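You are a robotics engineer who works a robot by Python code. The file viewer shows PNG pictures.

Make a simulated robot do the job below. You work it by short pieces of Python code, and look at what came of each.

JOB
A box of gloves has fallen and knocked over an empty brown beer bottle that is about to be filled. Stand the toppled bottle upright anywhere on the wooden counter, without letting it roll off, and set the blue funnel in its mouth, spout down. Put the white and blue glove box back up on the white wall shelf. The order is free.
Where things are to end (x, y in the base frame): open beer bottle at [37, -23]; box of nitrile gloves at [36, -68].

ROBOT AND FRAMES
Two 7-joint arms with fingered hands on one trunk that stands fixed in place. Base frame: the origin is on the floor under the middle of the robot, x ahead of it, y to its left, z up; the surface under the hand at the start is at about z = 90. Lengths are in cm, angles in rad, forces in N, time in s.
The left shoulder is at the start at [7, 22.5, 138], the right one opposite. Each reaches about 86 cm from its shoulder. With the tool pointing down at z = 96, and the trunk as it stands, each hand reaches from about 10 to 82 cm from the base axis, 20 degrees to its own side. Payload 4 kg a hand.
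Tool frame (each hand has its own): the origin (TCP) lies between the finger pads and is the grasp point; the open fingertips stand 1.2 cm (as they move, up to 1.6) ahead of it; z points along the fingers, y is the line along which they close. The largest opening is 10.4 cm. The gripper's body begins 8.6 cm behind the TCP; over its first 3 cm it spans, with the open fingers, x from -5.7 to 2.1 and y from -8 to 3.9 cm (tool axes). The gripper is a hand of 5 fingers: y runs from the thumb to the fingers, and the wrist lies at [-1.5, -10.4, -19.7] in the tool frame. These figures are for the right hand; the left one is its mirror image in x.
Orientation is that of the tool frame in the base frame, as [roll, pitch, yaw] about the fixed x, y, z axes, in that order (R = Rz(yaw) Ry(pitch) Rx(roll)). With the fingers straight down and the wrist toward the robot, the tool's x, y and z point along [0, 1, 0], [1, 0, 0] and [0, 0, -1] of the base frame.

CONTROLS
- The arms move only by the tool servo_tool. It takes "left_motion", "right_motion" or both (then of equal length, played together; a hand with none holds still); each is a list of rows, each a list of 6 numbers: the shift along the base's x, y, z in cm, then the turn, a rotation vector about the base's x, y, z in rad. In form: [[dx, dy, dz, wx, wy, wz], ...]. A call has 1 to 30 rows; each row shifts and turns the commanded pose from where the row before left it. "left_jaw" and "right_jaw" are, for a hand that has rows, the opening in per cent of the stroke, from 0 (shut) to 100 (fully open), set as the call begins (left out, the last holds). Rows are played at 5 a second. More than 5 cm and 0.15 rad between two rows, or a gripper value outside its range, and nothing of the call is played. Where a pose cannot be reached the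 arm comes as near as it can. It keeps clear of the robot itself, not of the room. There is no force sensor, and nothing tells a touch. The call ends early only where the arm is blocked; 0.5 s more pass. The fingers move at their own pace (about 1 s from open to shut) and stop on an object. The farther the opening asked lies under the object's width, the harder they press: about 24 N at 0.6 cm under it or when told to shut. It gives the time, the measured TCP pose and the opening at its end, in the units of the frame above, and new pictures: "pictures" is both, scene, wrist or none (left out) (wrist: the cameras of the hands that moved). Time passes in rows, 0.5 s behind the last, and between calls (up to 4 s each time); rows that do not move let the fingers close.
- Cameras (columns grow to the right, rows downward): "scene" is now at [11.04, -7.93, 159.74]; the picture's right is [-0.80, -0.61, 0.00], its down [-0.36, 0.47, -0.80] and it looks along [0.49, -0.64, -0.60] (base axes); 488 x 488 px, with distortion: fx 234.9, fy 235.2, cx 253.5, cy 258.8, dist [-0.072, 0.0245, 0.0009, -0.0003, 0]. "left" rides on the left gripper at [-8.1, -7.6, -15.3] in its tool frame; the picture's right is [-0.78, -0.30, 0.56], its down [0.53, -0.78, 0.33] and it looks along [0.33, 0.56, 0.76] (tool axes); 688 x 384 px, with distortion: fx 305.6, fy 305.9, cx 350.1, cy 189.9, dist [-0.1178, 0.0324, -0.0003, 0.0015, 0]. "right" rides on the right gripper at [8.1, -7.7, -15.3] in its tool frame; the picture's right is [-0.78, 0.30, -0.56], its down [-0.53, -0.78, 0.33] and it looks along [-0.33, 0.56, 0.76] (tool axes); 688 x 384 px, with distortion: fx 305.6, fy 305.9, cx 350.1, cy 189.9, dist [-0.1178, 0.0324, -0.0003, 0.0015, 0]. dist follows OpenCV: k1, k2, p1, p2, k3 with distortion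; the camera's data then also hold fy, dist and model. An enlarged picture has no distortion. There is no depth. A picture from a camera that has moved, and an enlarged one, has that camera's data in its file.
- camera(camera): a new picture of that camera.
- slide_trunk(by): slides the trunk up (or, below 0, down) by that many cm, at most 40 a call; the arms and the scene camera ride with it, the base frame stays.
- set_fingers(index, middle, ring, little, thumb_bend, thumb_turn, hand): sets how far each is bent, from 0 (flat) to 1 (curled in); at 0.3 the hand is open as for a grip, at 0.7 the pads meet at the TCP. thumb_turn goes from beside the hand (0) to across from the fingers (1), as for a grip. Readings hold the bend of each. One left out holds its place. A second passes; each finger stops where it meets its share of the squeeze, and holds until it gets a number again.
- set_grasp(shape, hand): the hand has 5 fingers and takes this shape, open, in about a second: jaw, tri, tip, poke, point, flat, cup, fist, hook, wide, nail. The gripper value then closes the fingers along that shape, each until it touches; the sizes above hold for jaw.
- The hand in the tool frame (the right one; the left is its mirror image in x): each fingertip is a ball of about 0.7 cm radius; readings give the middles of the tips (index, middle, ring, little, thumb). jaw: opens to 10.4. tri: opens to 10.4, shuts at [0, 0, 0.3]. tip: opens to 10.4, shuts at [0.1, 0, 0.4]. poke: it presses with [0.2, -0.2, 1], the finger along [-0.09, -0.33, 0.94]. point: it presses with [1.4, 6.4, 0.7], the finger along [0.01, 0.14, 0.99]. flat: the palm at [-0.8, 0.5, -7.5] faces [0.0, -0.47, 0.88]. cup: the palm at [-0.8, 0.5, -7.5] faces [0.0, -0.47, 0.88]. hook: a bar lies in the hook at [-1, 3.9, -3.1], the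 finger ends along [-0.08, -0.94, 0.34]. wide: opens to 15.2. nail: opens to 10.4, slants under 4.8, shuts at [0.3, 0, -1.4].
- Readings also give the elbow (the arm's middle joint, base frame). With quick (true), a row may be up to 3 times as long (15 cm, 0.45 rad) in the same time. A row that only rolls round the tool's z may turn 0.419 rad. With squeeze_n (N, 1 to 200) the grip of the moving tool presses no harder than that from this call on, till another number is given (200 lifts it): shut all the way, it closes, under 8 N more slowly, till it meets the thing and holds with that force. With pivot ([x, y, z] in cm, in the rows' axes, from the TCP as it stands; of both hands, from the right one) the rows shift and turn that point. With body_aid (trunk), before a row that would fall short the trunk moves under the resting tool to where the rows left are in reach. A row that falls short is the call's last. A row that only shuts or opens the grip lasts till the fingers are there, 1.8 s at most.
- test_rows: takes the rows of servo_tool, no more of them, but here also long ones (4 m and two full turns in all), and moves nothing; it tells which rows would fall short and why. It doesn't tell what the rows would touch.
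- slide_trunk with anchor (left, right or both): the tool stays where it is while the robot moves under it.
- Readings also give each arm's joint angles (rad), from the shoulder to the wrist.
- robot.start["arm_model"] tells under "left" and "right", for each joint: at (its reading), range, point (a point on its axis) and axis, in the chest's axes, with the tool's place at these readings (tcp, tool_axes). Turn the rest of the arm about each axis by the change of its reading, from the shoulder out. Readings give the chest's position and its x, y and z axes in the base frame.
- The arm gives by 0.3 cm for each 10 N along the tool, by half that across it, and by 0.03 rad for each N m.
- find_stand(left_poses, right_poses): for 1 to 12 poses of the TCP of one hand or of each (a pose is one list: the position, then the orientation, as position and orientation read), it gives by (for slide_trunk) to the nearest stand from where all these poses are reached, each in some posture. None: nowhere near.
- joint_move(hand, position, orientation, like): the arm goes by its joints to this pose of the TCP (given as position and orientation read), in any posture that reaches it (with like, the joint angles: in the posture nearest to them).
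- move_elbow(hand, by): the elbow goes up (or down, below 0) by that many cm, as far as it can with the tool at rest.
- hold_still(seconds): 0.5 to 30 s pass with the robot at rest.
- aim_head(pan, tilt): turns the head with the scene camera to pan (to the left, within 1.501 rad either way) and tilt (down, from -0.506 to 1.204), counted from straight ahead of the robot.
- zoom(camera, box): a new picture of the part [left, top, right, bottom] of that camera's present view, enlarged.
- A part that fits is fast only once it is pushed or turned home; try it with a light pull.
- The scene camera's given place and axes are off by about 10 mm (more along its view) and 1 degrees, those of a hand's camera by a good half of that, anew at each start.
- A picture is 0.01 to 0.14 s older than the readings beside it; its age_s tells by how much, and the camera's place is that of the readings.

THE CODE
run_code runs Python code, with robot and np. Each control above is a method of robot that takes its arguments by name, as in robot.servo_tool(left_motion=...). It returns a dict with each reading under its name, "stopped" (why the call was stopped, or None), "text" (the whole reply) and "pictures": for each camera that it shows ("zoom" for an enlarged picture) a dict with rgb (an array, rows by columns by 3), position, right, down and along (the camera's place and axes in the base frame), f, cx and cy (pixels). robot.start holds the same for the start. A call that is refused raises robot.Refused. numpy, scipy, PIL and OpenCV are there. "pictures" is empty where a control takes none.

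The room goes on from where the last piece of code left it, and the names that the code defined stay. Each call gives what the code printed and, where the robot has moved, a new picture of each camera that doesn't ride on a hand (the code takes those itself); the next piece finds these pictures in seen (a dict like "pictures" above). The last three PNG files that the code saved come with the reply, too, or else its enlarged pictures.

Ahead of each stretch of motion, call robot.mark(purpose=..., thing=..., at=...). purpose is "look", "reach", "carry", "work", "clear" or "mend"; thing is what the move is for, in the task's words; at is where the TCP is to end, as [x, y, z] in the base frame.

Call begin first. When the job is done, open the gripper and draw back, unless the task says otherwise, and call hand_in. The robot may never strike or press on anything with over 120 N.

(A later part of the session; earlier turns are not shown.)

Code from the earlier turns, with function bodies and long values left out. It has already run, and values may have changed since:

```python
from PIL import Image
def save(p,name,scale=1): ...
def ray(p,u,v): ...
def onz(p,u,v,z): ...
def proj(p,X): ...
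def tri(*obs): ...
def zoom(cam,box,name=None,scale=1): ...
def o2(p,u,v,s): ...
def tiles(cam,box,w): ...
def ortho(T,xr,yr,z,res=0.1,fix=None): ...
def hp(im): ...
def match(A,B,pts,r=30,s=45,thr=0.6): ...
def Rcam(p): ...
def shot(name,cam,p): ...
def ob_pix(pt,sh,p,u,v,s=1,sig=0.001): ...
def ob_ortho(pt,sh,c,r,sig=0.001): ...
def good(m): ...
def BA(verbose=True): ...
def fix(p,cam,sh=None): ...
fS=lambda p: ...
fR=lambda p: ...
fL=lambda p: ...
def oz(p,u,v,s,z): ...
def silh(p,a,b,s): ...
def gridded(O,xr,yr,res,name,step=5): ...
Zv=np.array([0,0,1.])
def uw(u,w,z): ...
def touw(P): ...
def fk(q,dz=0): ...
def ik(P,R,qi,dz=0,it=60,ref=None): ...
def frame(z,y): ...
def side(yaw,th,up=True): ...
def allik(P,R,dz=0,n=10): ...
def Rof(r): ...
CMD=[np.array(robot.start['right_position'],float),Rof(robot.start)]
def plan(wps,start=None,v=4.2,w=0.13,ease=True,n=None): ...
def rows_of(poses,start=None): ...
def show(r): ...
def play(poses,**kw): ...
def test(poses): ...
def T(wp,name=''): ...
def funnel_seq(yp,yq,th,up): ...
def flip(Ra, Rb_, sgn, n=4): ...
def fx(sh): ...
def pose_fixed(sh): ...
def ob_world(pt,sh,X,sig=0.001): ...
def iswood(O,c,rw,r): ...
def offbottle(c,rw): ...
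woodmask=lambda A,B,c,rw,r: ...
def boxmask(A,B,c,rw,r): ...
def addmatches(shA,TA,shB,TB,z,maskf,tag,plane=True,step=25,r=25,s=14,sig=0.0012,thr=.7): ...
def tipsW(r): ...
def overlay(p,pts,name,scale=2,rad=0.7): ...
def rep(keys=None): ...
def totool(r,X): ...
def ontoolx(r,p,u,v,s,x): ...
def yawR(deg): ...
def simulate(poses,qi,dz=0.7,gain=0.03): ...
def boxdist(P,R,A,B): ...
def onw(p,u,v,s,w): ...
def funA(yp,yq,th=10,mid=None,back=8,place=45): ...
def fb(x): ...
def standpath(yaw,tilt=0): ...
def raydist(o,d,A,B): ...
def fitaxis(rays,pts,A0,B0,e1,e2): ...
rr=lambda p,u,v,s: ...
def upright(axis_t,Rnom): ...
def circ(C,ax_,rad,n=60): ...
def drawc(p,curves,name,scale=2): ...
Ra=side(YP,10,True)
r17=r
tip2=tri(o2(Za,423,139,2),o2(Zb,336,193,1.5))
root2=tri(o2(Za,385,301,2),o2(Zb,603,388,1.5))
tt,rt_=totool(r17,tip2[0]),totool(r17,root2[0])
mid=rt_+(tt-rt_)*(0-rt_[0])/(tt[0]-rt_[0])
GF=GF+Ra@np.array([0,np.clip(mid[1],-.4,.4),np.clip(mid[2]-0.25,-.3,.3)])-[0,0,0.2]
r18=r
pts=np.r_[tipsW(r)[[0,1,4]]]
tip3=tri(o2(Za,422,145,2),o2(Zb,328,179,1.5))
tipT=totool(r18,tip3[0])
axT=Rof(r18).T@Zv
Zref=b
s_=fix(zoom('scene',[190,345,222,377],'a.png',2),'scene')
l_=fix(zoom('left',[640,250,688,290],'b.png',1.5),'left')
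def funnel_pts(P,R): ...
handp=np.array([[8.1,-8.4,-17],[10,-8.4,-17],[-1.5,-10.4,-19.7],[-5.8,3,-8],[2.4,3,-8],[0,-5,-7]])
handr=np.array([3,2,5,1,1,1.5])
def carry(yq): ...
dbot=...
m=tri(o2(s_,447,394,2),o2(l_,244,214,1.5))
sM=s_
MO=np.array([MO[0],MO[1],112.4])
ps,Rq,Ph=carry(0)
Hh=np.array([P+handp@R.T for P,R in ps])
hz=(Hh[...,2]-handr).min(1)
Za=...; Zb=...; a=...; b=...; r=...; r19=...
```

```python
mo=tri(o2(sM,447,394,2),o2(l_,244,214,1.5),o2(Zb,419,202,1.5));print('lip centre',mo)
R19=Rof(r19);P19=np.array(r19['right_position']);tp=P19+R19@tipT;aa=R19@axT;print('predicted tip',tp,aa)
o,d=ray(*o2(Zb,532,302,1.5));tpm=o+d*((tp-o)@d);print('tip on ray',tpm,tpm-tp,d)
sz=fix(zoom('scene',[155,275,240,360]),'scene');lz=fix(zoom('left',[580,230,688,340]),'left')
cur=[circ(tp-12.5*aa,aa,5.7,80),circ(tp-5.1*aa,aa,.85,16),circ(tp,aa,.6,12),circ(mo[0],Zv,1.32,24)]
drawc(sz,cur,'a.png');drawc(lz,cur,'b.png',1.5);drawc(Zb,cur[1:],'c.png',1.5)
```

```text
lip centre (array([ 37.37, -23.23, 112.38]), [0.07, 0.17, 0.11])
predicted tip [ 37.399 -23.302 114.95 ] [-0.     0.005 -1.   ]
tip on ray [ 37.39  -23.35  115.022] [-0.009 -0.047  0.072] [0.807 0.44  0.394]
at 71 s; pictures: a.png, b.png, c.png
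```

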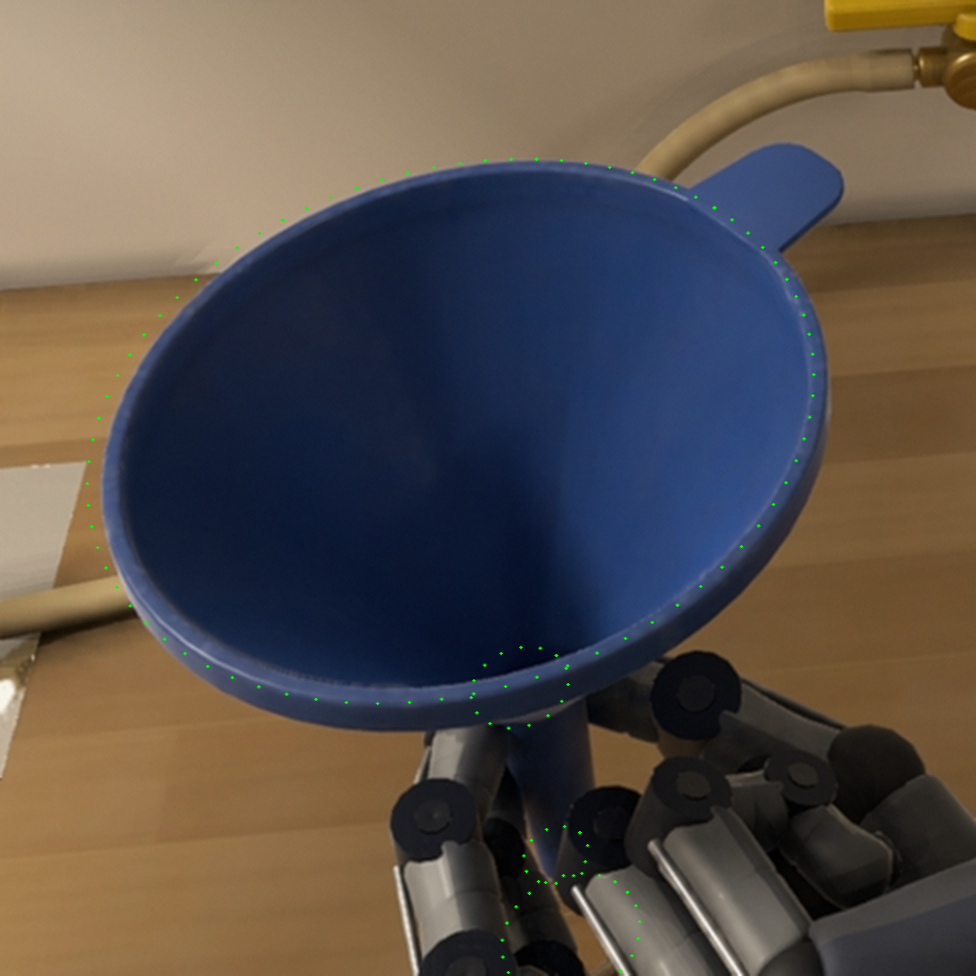

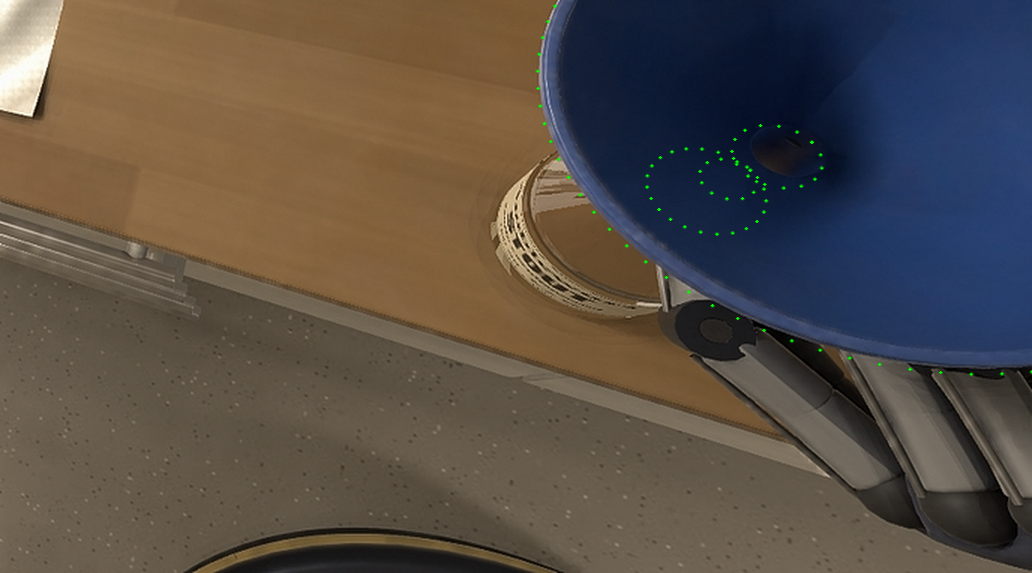

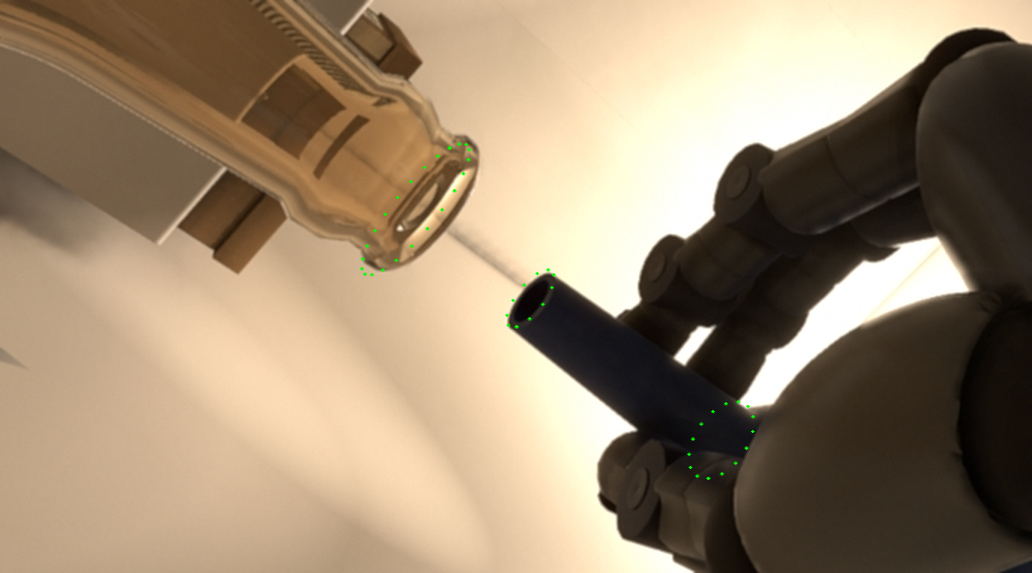

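```python
C0=CMD[0]+np.array([-0.04,0.15,0])
robot.mark(purpose='carry',thing='blue funnel',at=[float(x) for x in C0-[0,0,4.05]])
r=play([(C0-[0,0,z],Rq) for z in (0.6,1.3,1.9,2.4,2.9,3.4,3.8,4.05)],pictures='both');r20=r
b=zoom('right',[230,150,450,273],'b.png',1.5);Zb=fix(b,'right')
A=np.array([37.4,-23.3,89.95]);cur=[circ(A+Zv*.3,Zv,3.03),circ(A+Zv*12,Zv,3.03)]
drawc(fix(zoom('scene',[145,285,275,415]),'scene'),cur,'a.png')
```

```text
t 73.4 stopped None P [37.39, -23.16, 114.62] uw [ 10.06  42.82 114.62] err [ 0.07 -0.    0.15] [0.005 0.    0.003] gap 0.34
 q [-0.831, 0.56, 0.164, 2.293, -0.489, 0.483, -0.675] elbow [-12.34, -40.25, 118.01] chest z 138.22 bend [0.71, 0.71, 1.0, 1.0, 0.69, 1.0] tips [[0.81, 0.5, 0.29], [-1.01, 0.36, 0.1], [-2.47, -0.5, -6.64], [-3.71, -0.64, -7.06], [0.1, -0.31, 0.05]]
at 74 s; pictures: scene, b.png, a.png
```

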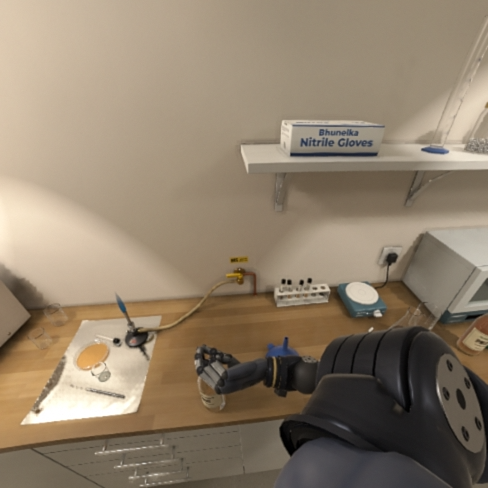

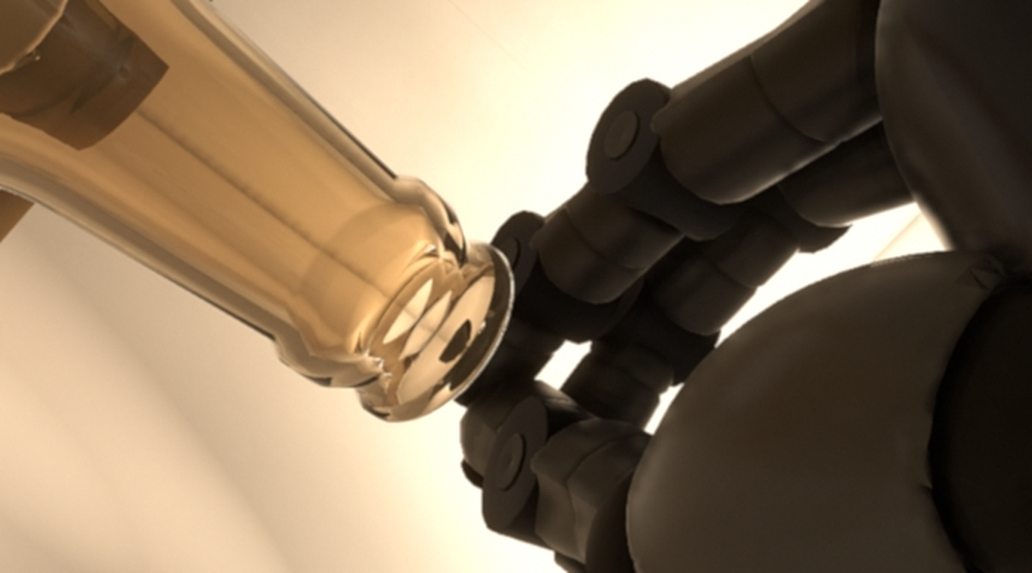

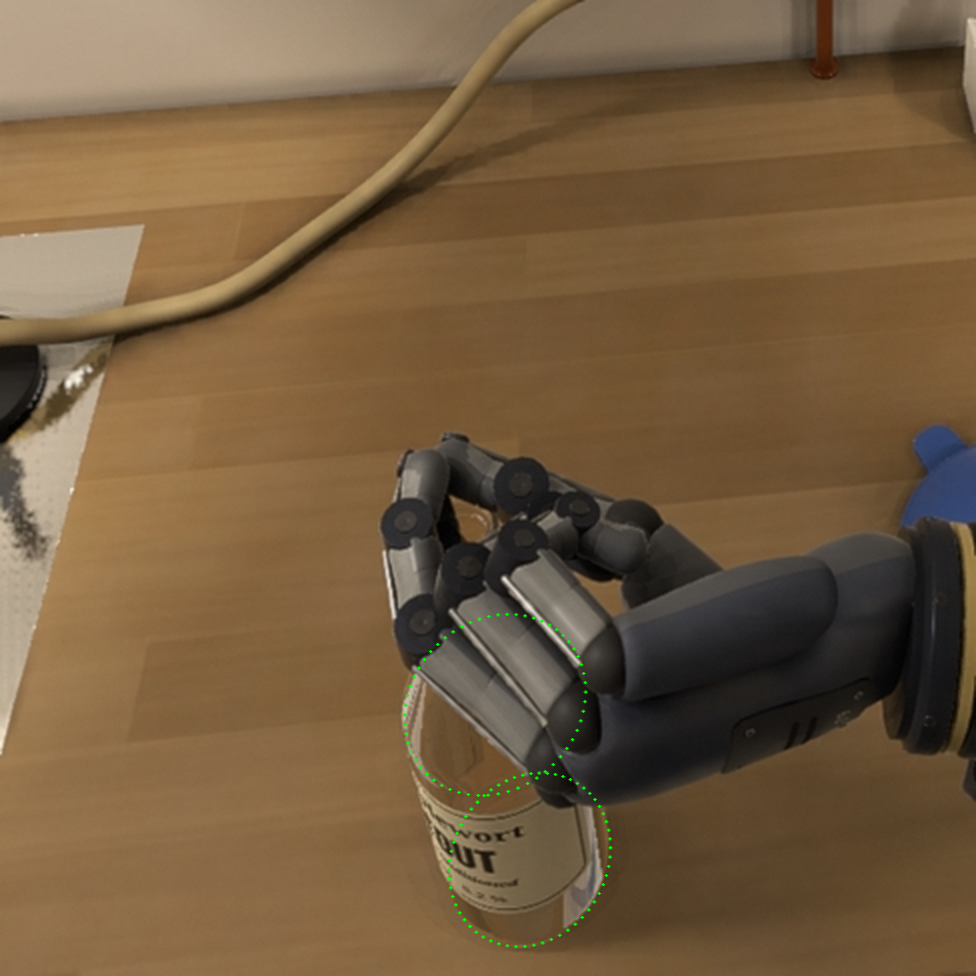

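```python
R20=Rof(r20);P20=np.array(r20['right_position']);tp=P20+R20@tipT;aa=R20@axT;print('tip would be',tp)
o,d=ray(*o2(Zb,436,331,1.5));sp=tp-aa*1.6
X=o+d*((sp-o)@d);print('mouth on ray',X,'spout at lip',sp,'ray',d)
print('lip dia px->dist',2.64*Zb['f']*1.5/np.hypot(487-385,243-420),(X-Zb['position'])@Zb['along'])
drawc(Zb,[circ(tp-aa*s,aa,.6+.05*s,24) for s in (0,.8,1.6)],'b.png',1.5)
a=zoom('scene',[235,315,335,415],'a.png',2)
save(robot.camera(camera='left')['pictures']['left'],'c.png',1.5)
print(r20['text'])
```

```text
tip would be [ 37.429 -23.072 111.   ]
mouth on ray [ 37.329 -22.862 112.563] spout at lip [ 37.429 -23.08  112.6  ] ray [0.769 0.434 0.469]
lip dia px->dist 17.95395614049097 18.117870140875635
time_s: 73.4
left_position: [44.1, -0.72, 162.13]
left_orientation: [3.141, 0.003, 1.57]
left_finger_gap: 10.36
left_shape: jaw
left_bend: [0.3, 0.3, 0.3, 0.3, 0.3, 0.97]
left_fingertips: [[-0.59, 5.83, 0.29], [1.06, 5.92, 0.39], [2.81, 5.99, 0.01], [4.3, 5.71, -1.92], [0.03, -5.86, 0.19]]
left_joint angles: [2.471, 0.155, -1.363, 1.178, 1.719, -1.89, 1.075]
left_elbow: [27.03, 25.64, 164.08]
right_position: [37.39, -23.16, 114.62]
right_orientation: [0.059, 1.398, 0.061]
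right_finger_gap: 0.34
right_shape: tri
right_bend: [0.71, 0.71, 1.0, 1.0, 0.69, 1.0]
right_fingertips: [[0.81, 0.5, 0.29], [-1.01, 0.36, 0.1], [-2.47, -0.5, -6.64], [-3.71, -0.64, -7.06], [0.1, -0.31, 0.05]]
right_joint angles: [-0.831, 0.56, 0.164, 2.293, -0.489, 0.483, -0.675]
right_elbow: [-12.34, -40.25, 118.01]
right joints allow a turn about the tool's z of: [2.967, -0.524]
trunk travel left (down, up): [-87.7, 6.3]
chest position: [0.06, 0.06, 138.22]
chest axes: [[1.0, 0.0, -0.0002], [0.0, 1.0, 0.0001], [0.0002, -0.0001, 1.0]]
head pan, tilt: [-0.922, 0.639]
at 74 s; pictures: b.png, a.png, c.png
```

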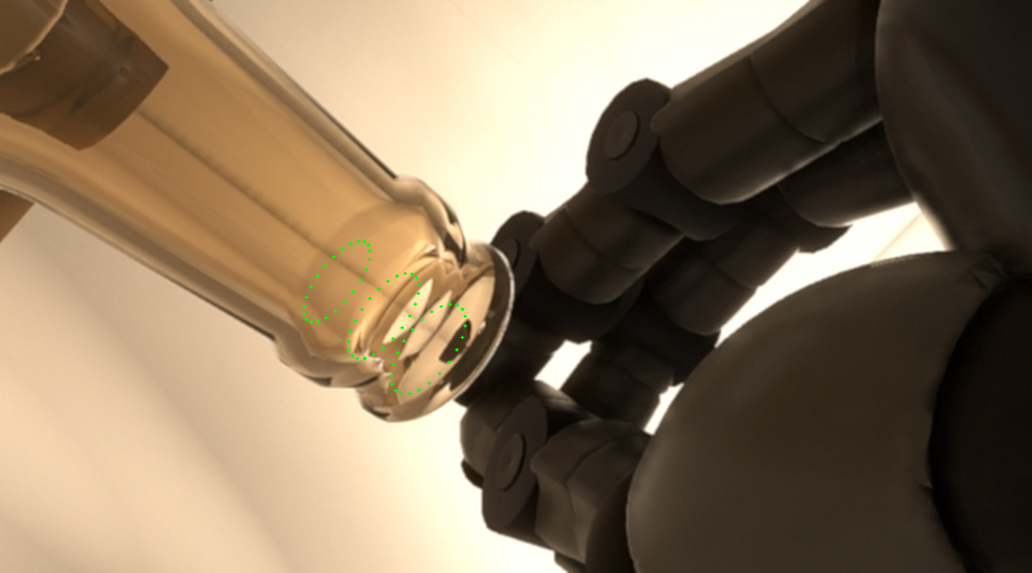

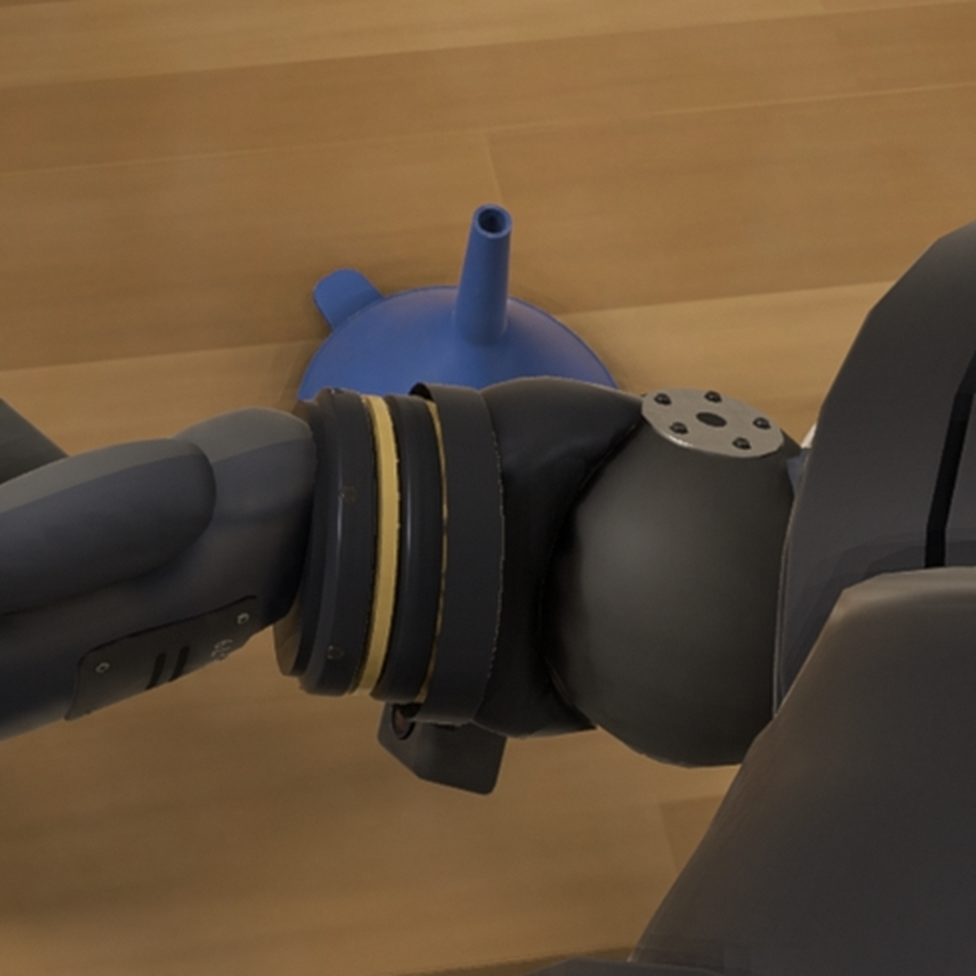

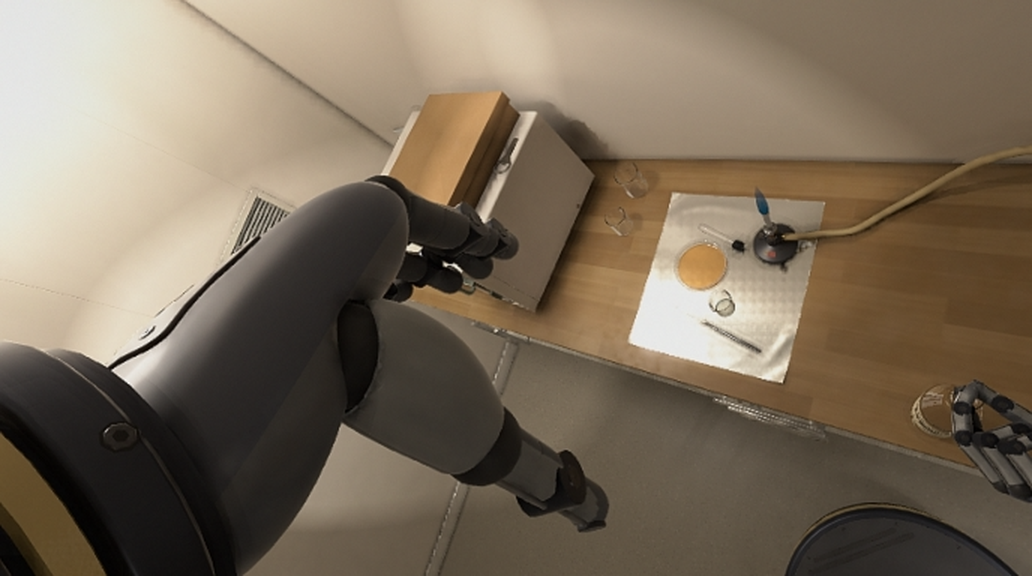

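```python
Zf=fix(a,'scene')
ft=oz(Zf,492,219,2,102.55);fr=oz(Zf,481,322,2,97.45);print('funnel',ft,fr,touw(ft))
def crop(p,box,k):
    x0,y0,x1,y1=box;q=dict(p);im=Image.fromarray(p['rgb'][y0:y1,x0:x1]).resize(((x1-x0)*k,(y1-y0)*k),Image.BICUBIC)
    q['rgb']=np.array(im);q['f']=p['f']*k;q['cx']=(p['cx']-x0+.5)*k-.5;q['cy']=(p['cy']-y0+.5)*k-.5;return q
def gam(p,g=.55): q=dict(p);q['rgb']=(255*(p['rgb']/255.)**g).astype(np.uint8);return q
q=gam(crop(sz,(205,330,335,460),7))
M0=np.array([37.4,-23.24,0])
drawc(q,[circ(M0+Zv*z,Zv,.6+.05*(z-115),30) for z in (115,116.5,118,119.5)],'a.png',1)
drawc(fix(zoom('scene',[185,345,245,415]),'scene'),[circ(M0+Zv*90.3,Zv,3.03),circ(M0+Zv*102,Zv,3.03),circ(M0+Zv*112.2,Zv,1.32)],'b.png')
```

```text
funnel [ 29.07 -45.19 102.55] [ 28.93 -45.08  97.45] [-11.4   52.51 102.55]
at 74 s; pictures: a.png, b.png
```

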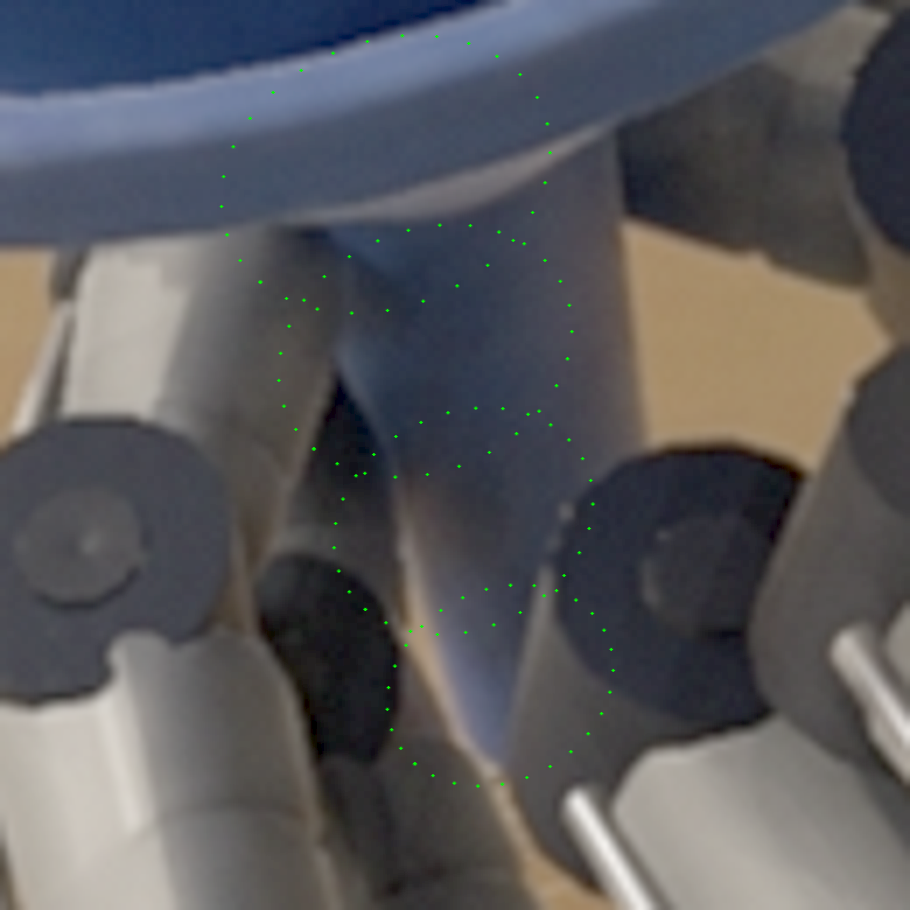

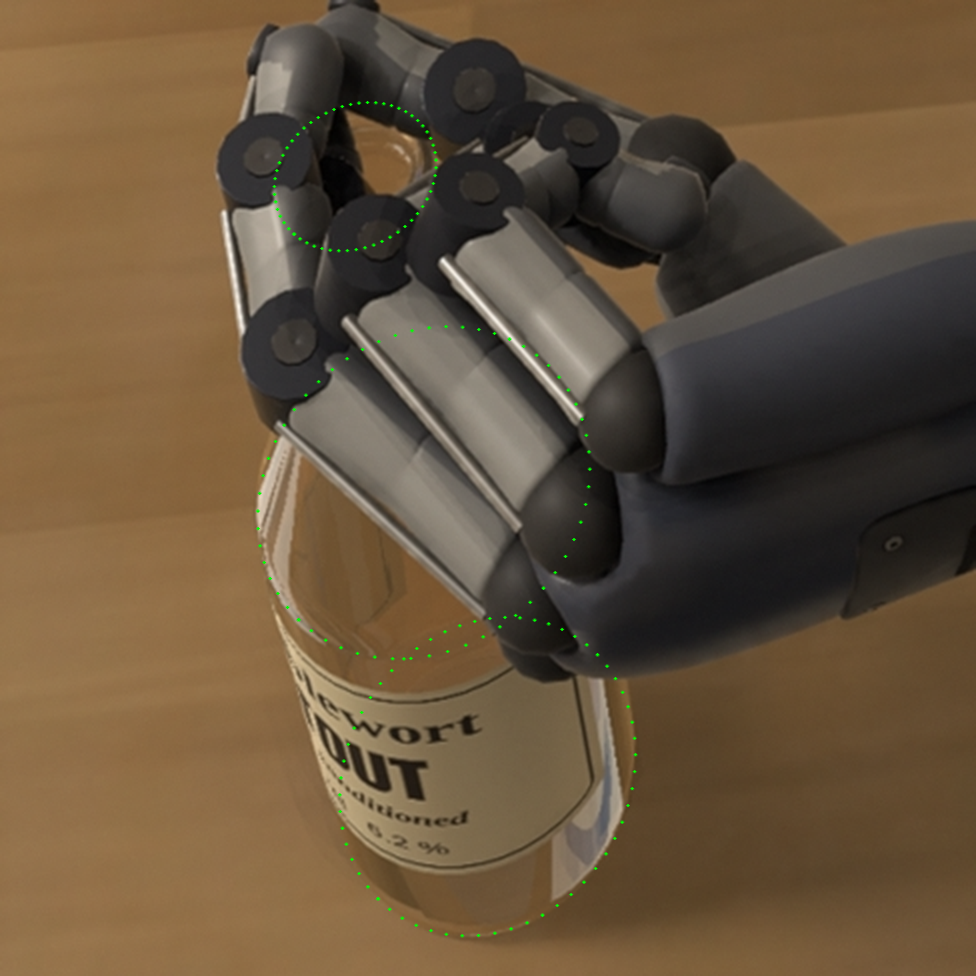

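```python
F2=np.array([29.0,-45.14,98.72])
handp2=np.r_[handp,[[.8,3,.4],[-.9,3,.4],[0,-3,.3],[.8,4,-4],[-4.3,2.5,-4]]];handr2=np.r_[handr,[.8,.8,.8,1,1]]
def dfun(X): 
    rr_=np.linalg.norm(X[...,:2]-F2[:2],axis=-1);z=X[...,2]
    return np.minimum(np.hypot(rr_,np.maximum(z-102.6,0))-.8,(rr_-.85)*.81+(z-97.4)*.59)
def back(yp):
    Ra=side(yp,10,True);G=F2-0.25*Ra[:,2];Rr=flip(Rq,Ra,+1,8)
    wp=[(CMD[0]+[-1.5,-0.5,2.5],Rq),(np.array([32,-31,119.5]),Rr[0]),(np.array([29.5,-39,119]),Rr[3]),(np.array([27,-44,113]),Rr[6]),(G-4*Ra[:,2]+[0,0,3],Ra)]
    return wp,Ra,G
def carry2(Ra,G,yq=0,h=0.6):
    Rq_=upright(-axT,side(yq,-10,False));Ph=np.array([37.4,-23.15,112.65+h])-Rq_@tipT;Rr=flip(Ra,Rq_,-1,8)
    return [(G+[0,0,4],Ra),(G+[0.5,0,11],Rr[0]),(G+[2,1,17],Rr[2]),(np.array([33,-40,119.5]),Rr[4]),(np.array([35.5,-33,121]),Rr[6]),(Ph+[-0.3,-2.5,3],Rq_),(Ph+[0,0,1.5],Rq_)],Rq_,Ph
for yp in (-15,0,15,30):
    wp,Ra2,G=back(yp);wp2,Rq2,Ph=carry2(Ra2,G)
    ps=plan(wp,v=3.5,w=0.145);Hh=np.array([P+handp2@R.T for P,R in ps])
    print(yp,len(ps),'minz',(Hh[...,2]-handr2).min().round(1),'dfun',(dfun(Hh)-handr2).min().round(1),'dbot',(dbot(Hh)-handr2).min(1)[:8].round(1),(dbot(Hh)-handr2).min(1)[8:].min().round(1))
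    T(ps,' fine');T(wp+[(G,Ra2)]+wp2+[(Ph-[0,0,2.5],Rq2),(Ph-[0,0,2.5]-8*Rq2[:,2],Rq2)],' all')
```

```text
-15 25 minz 97.1 dfun 3.1 dbot [ 3.6  5.1  7.1  9.3 10.6 11.8 13.  14.1] 15.1
 fine -> every row is in reach
 all -> every row is in reach
0 25 minz 97.1 dfun 3.1 dbot [ 3.5  5.1  7.1  9.3 10.6 11.9 13.  14.1] 15.1
 fine -> every row is in reach
 all -> every row is in reach
15 25 minz 97.1 dfun 3.1 dbot [ 3.6  5.1  7.1  9.3 10.7 11.9 13.1 14.2] 15.2
 fine -> every row is in reach
 all -> every row is in reach
30 25 minz 97.1 dfun 3.0 dbot [ 3.6  5.2  7.2  9.4 10.7 12.  13.1 14.2] 15.2
 fine -> every row is in reach
 all -> every row is in reach
at 74 s; pictures: scene
```

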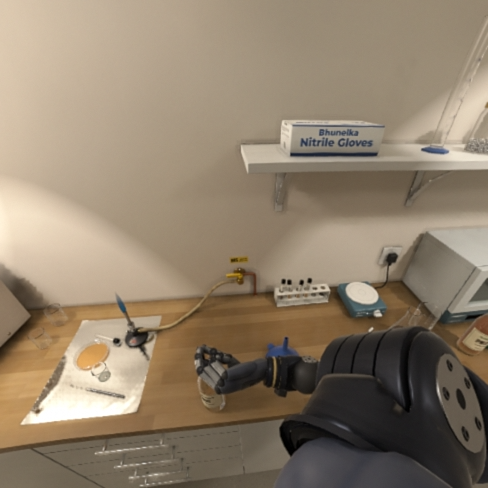

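```python
wp,Ra2,G=back(0)
ps=plan(wp,v=3.5,w=0.145)
robot.mark(purpose='mend',thing='blue funnel',at=[float(x) for x in G])
r=play(ps,right_jaw=45,pictures='both');r21=r
a=zoom('scene',[255,320,325,390],'a.png',2);b=zoom('right',[260,200,480,323],'b.png',1.5)
Za,Zb=fix(a,'scene'),fix(b,'right')
sM=fix(zoom('scene',[190,345,222,377]),'scene');drawc(sM,[circ(M0+Zv*112.2,Zv,1.32)],'c.png')
```

```text
t 79.2 stopped None P [24.7, -45.12, 102.48] uw [-14.44  49.37 102.48] err [-0.11  0.02  0.02] [ 0.01  -0.005  0.002] gap 4.42
 q [-1.082, 0.195, 0.29, 2.079, 1.37, 0.583, 0.665] elbow [-20.72, -29.41, 121.29] chest z 138.16 bend [0.52, 0.52, 0.95, 0.96, 0.53, 1.0] tips [[0.92, 3.02, 0.43], [-0.88, 2.97, 0.43], [-2.53, -0.71, -5.48], [-3.55, -0.83, -6.24], [0.05, -3.08, 0.3]]
at 79 s; pictures: scene, a.png, b.png, c.png
```

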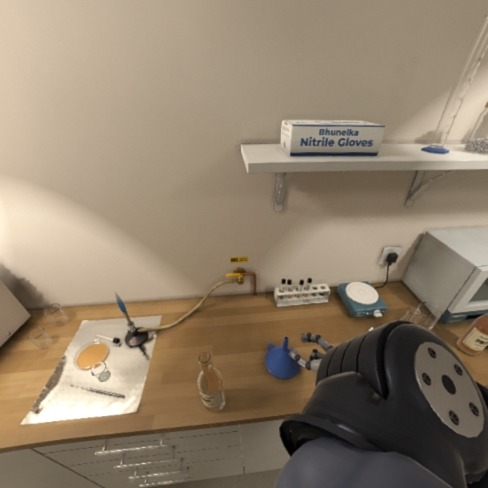

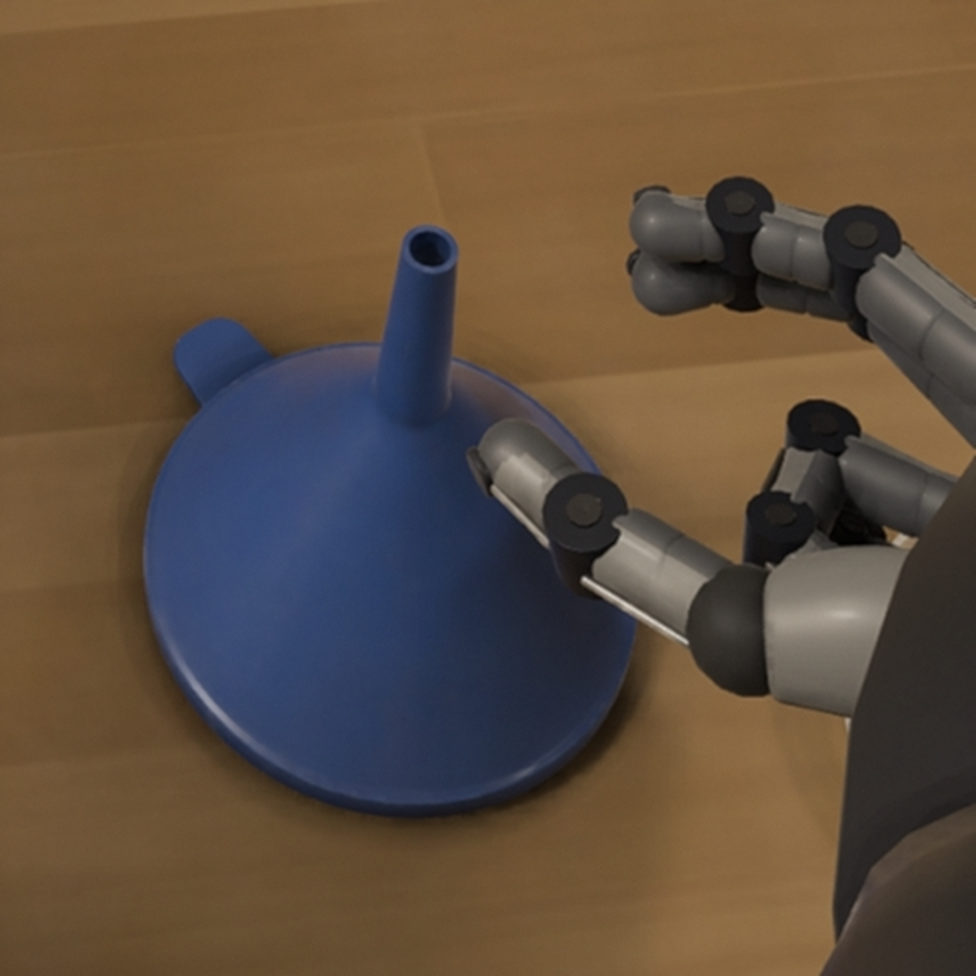

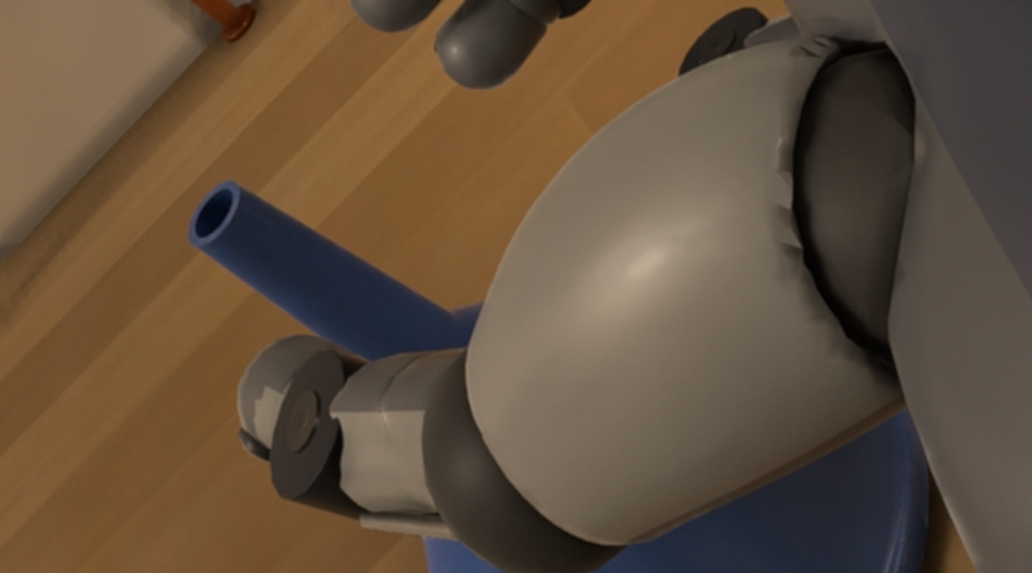

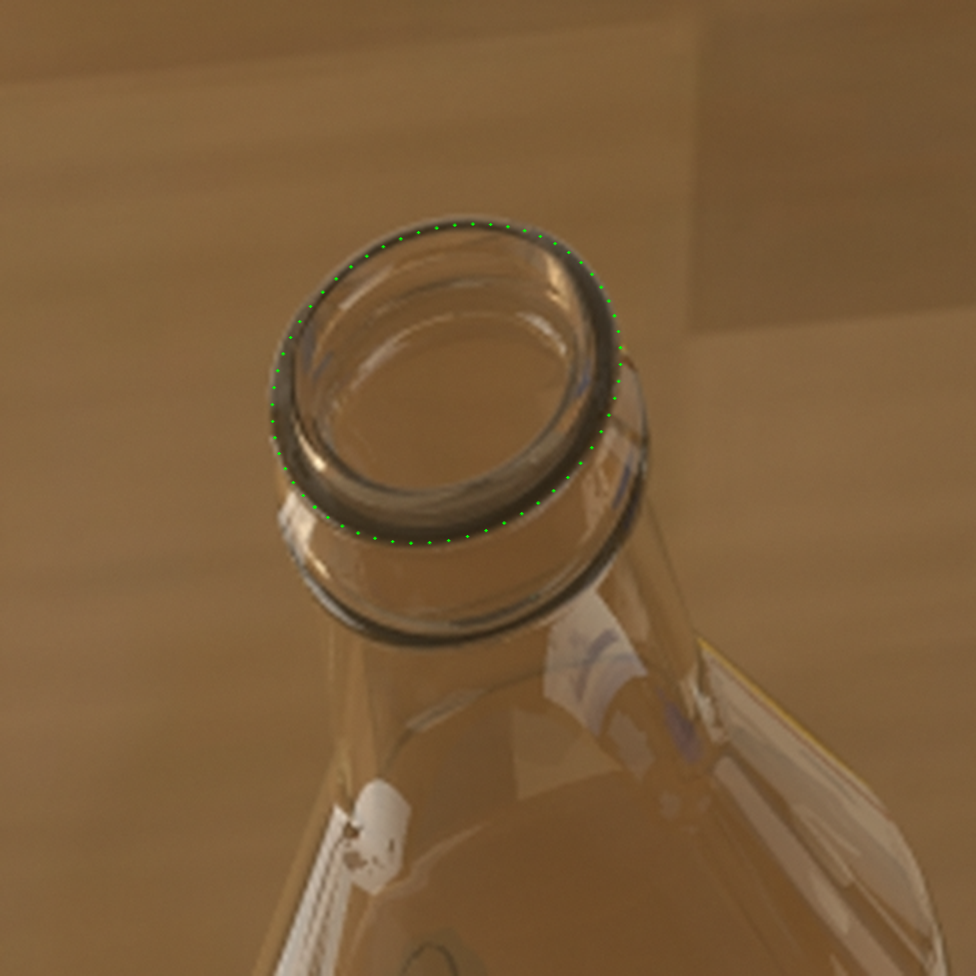

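```python
tp=tri(o2(Za,430,250,2),o2(Zb,214,214,1.5));print(tp,totool(r21,tp[0]))
Pt=tp[0]-[0,0,3.72]-0.3*Ra2[:,2]
GF=CMD[0]+(Pt-np.array(r21['right_position']));print(GF)
robot.mark(purpose='mend',thing='blue funnel',at=[float(x) for x in Pt])
r=play(plan([(GF,Ra2)],v=1.8));r22=r
a=zoom('scene',[262,325,312,375]);b=zoom('right',[230,170,450,293])
Za,Zb=fix(a,'scene'),fix(b,'right')
pts=np.r_[tipsW(r)[[0,1,4]]]
overlay(Za,pts,'a.png');overlay(Zb,pts,'b.png',1.5)
```

```text
(array([ 29.04, -45.2 , 102.52]), [0.06, 0.06]) [0.772 0.087 4.271]
[ 28.859 -45.22   98.83 ]
t 80.6 stopped None P [28.78, -45.14, 98.87] uw [-11.57  52.27  98.87] err [-0.08  0.08  0.04] [ 0.008 -0.006  0.005] gap 4.42
 q [-0.901, 0.199, 0.25, 1.943, 1.377, 0.56, 0.606] elbow [-16.98, -29.49, 116.86] chest z 138.16 bend [0.52, 0.52, 0.95, 0.96, 0.53, 1.0] tips [[0.92, 3.02, 0.43], [-0.88, 2.97, 0.43], [-2.53, -0.71, -5.48], [-3.55, -0.83, -6.24], [0.05, -3.08, 0.3]]
at 81 s; pictures: scene, a.png, b.png
```

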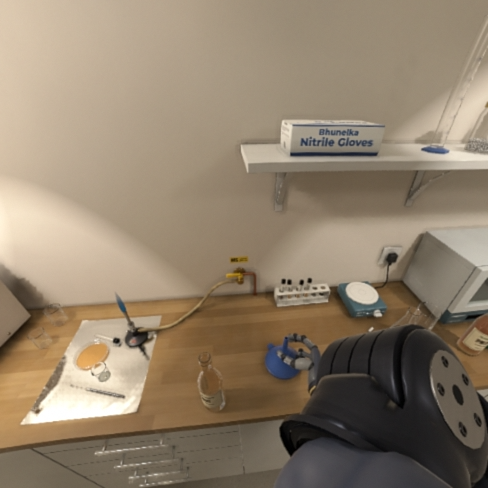

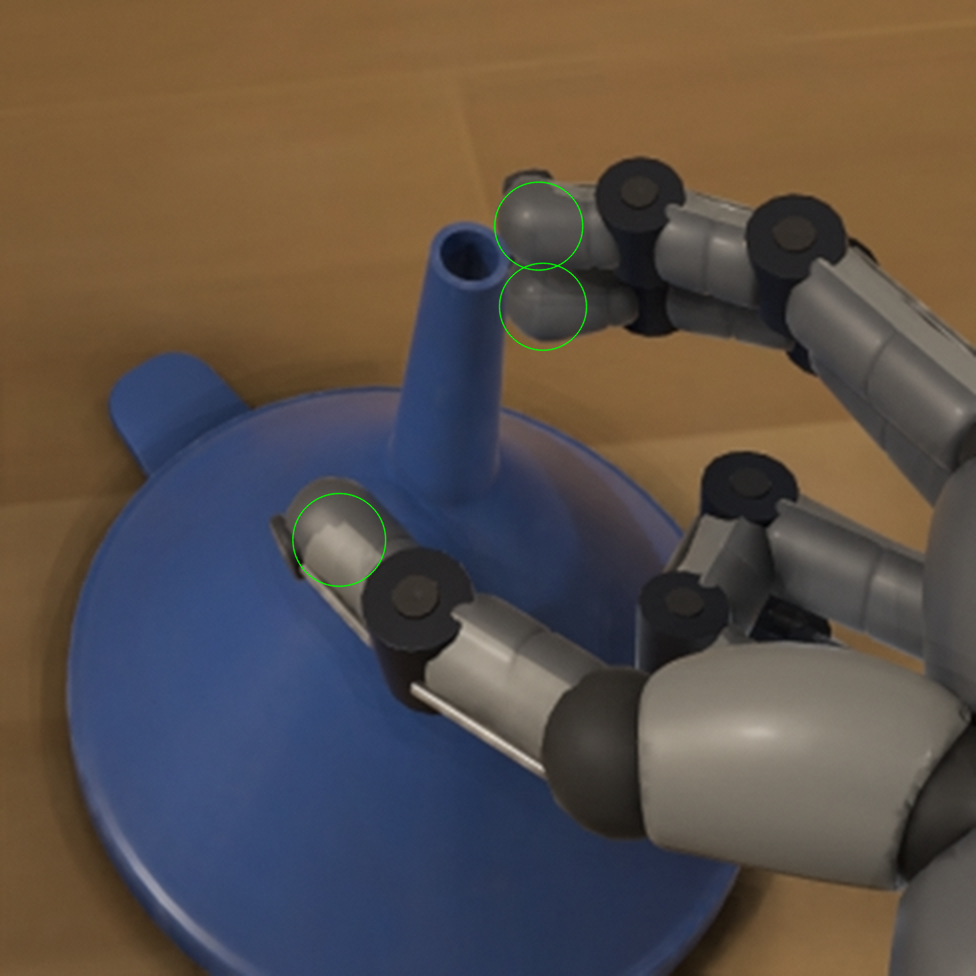

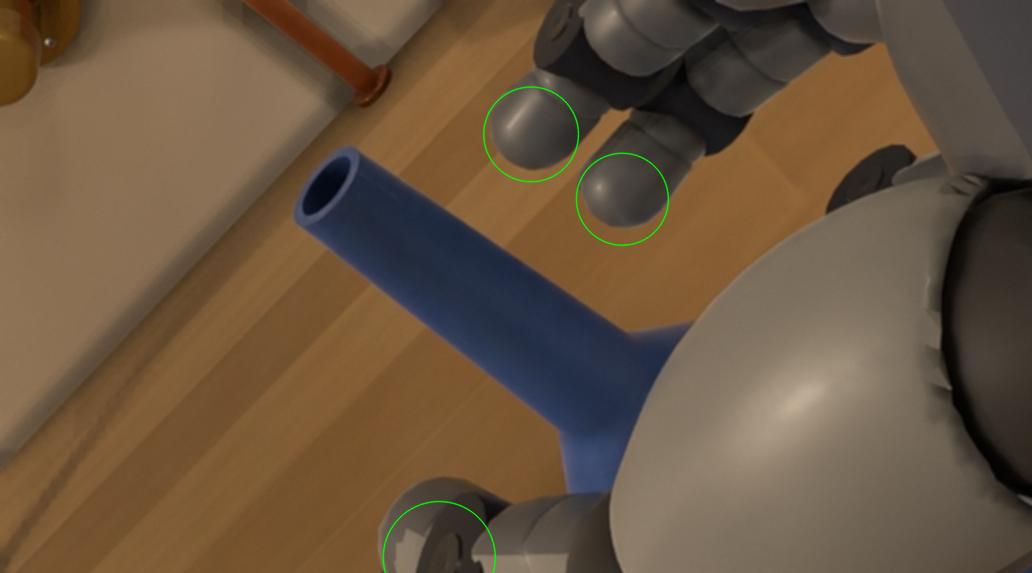

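```python
tip2=tri(o2(Za,468,256,2),o2(Zb,328,186,1.5));root2=tri(o2(Za,443,464,2),o2(Zb,594,382,1.5));tt,rt_=totool(r22,tip2[0]),totool(r22,root2[0]);print(tt,rt_,tip2[1],root2[1])
mid=rt_+(tt-rt_)*(0-rt_[0])/(tt[0]-rt_[0]);print(mid)
GF=GF+Ra2@np.array([0,np.clip(mid[1]+0.05,-.3,.3),np.clip(mid[2]-0.25,-.3,.3)])-[0,0,0.08]
r=play([(GF,Ra2)]*10,right_jaw=0,squeeze_n=12);r23=r
a=zoom('scene',[262,325,312,375]);b=zoom('right',[230,170,450,293]);Zref=b
Za,Zb=fix(a,'scene'),fix(b,'right')
pts=np.r_[tipsW(r)[[0,1,4]]]
overlay(Za,pts,'a.png');overlay(Zb,pts,'b.png',1.5)
```

```text
[ 3.541  0.114 -0.299] [-1.447  0.032  0.439] [0.07, 0.07] [0.11, 0.11]
[0.    0.056 0.225]
t 82.9 stopped None P [28.81, -45.37, 98.76] uw [-11.71  52.45  98.76] err [-0.02 -0.04  0.01] [ 0.006 -0.005  0.005] gap 0.97
 q [-0.902, 0.201, 0.25, 1.939, 1.375, 0.562, 0.609] elbow [-17.23, -29.51, 116.46] chest z 138.16 bend [0.66, 0.65, 0.99, 1.0, 0.66, 1.0] tips [[0.9, 1.22, 0.39], [-0.95, 1.33, 0.44], [-2.61, -0.65, -6.27], [-3.7, -0.78, -6.75], [-0.01, -1.43, 0.33]]
at 83 s; pictures: scene, a.png, b.png
```

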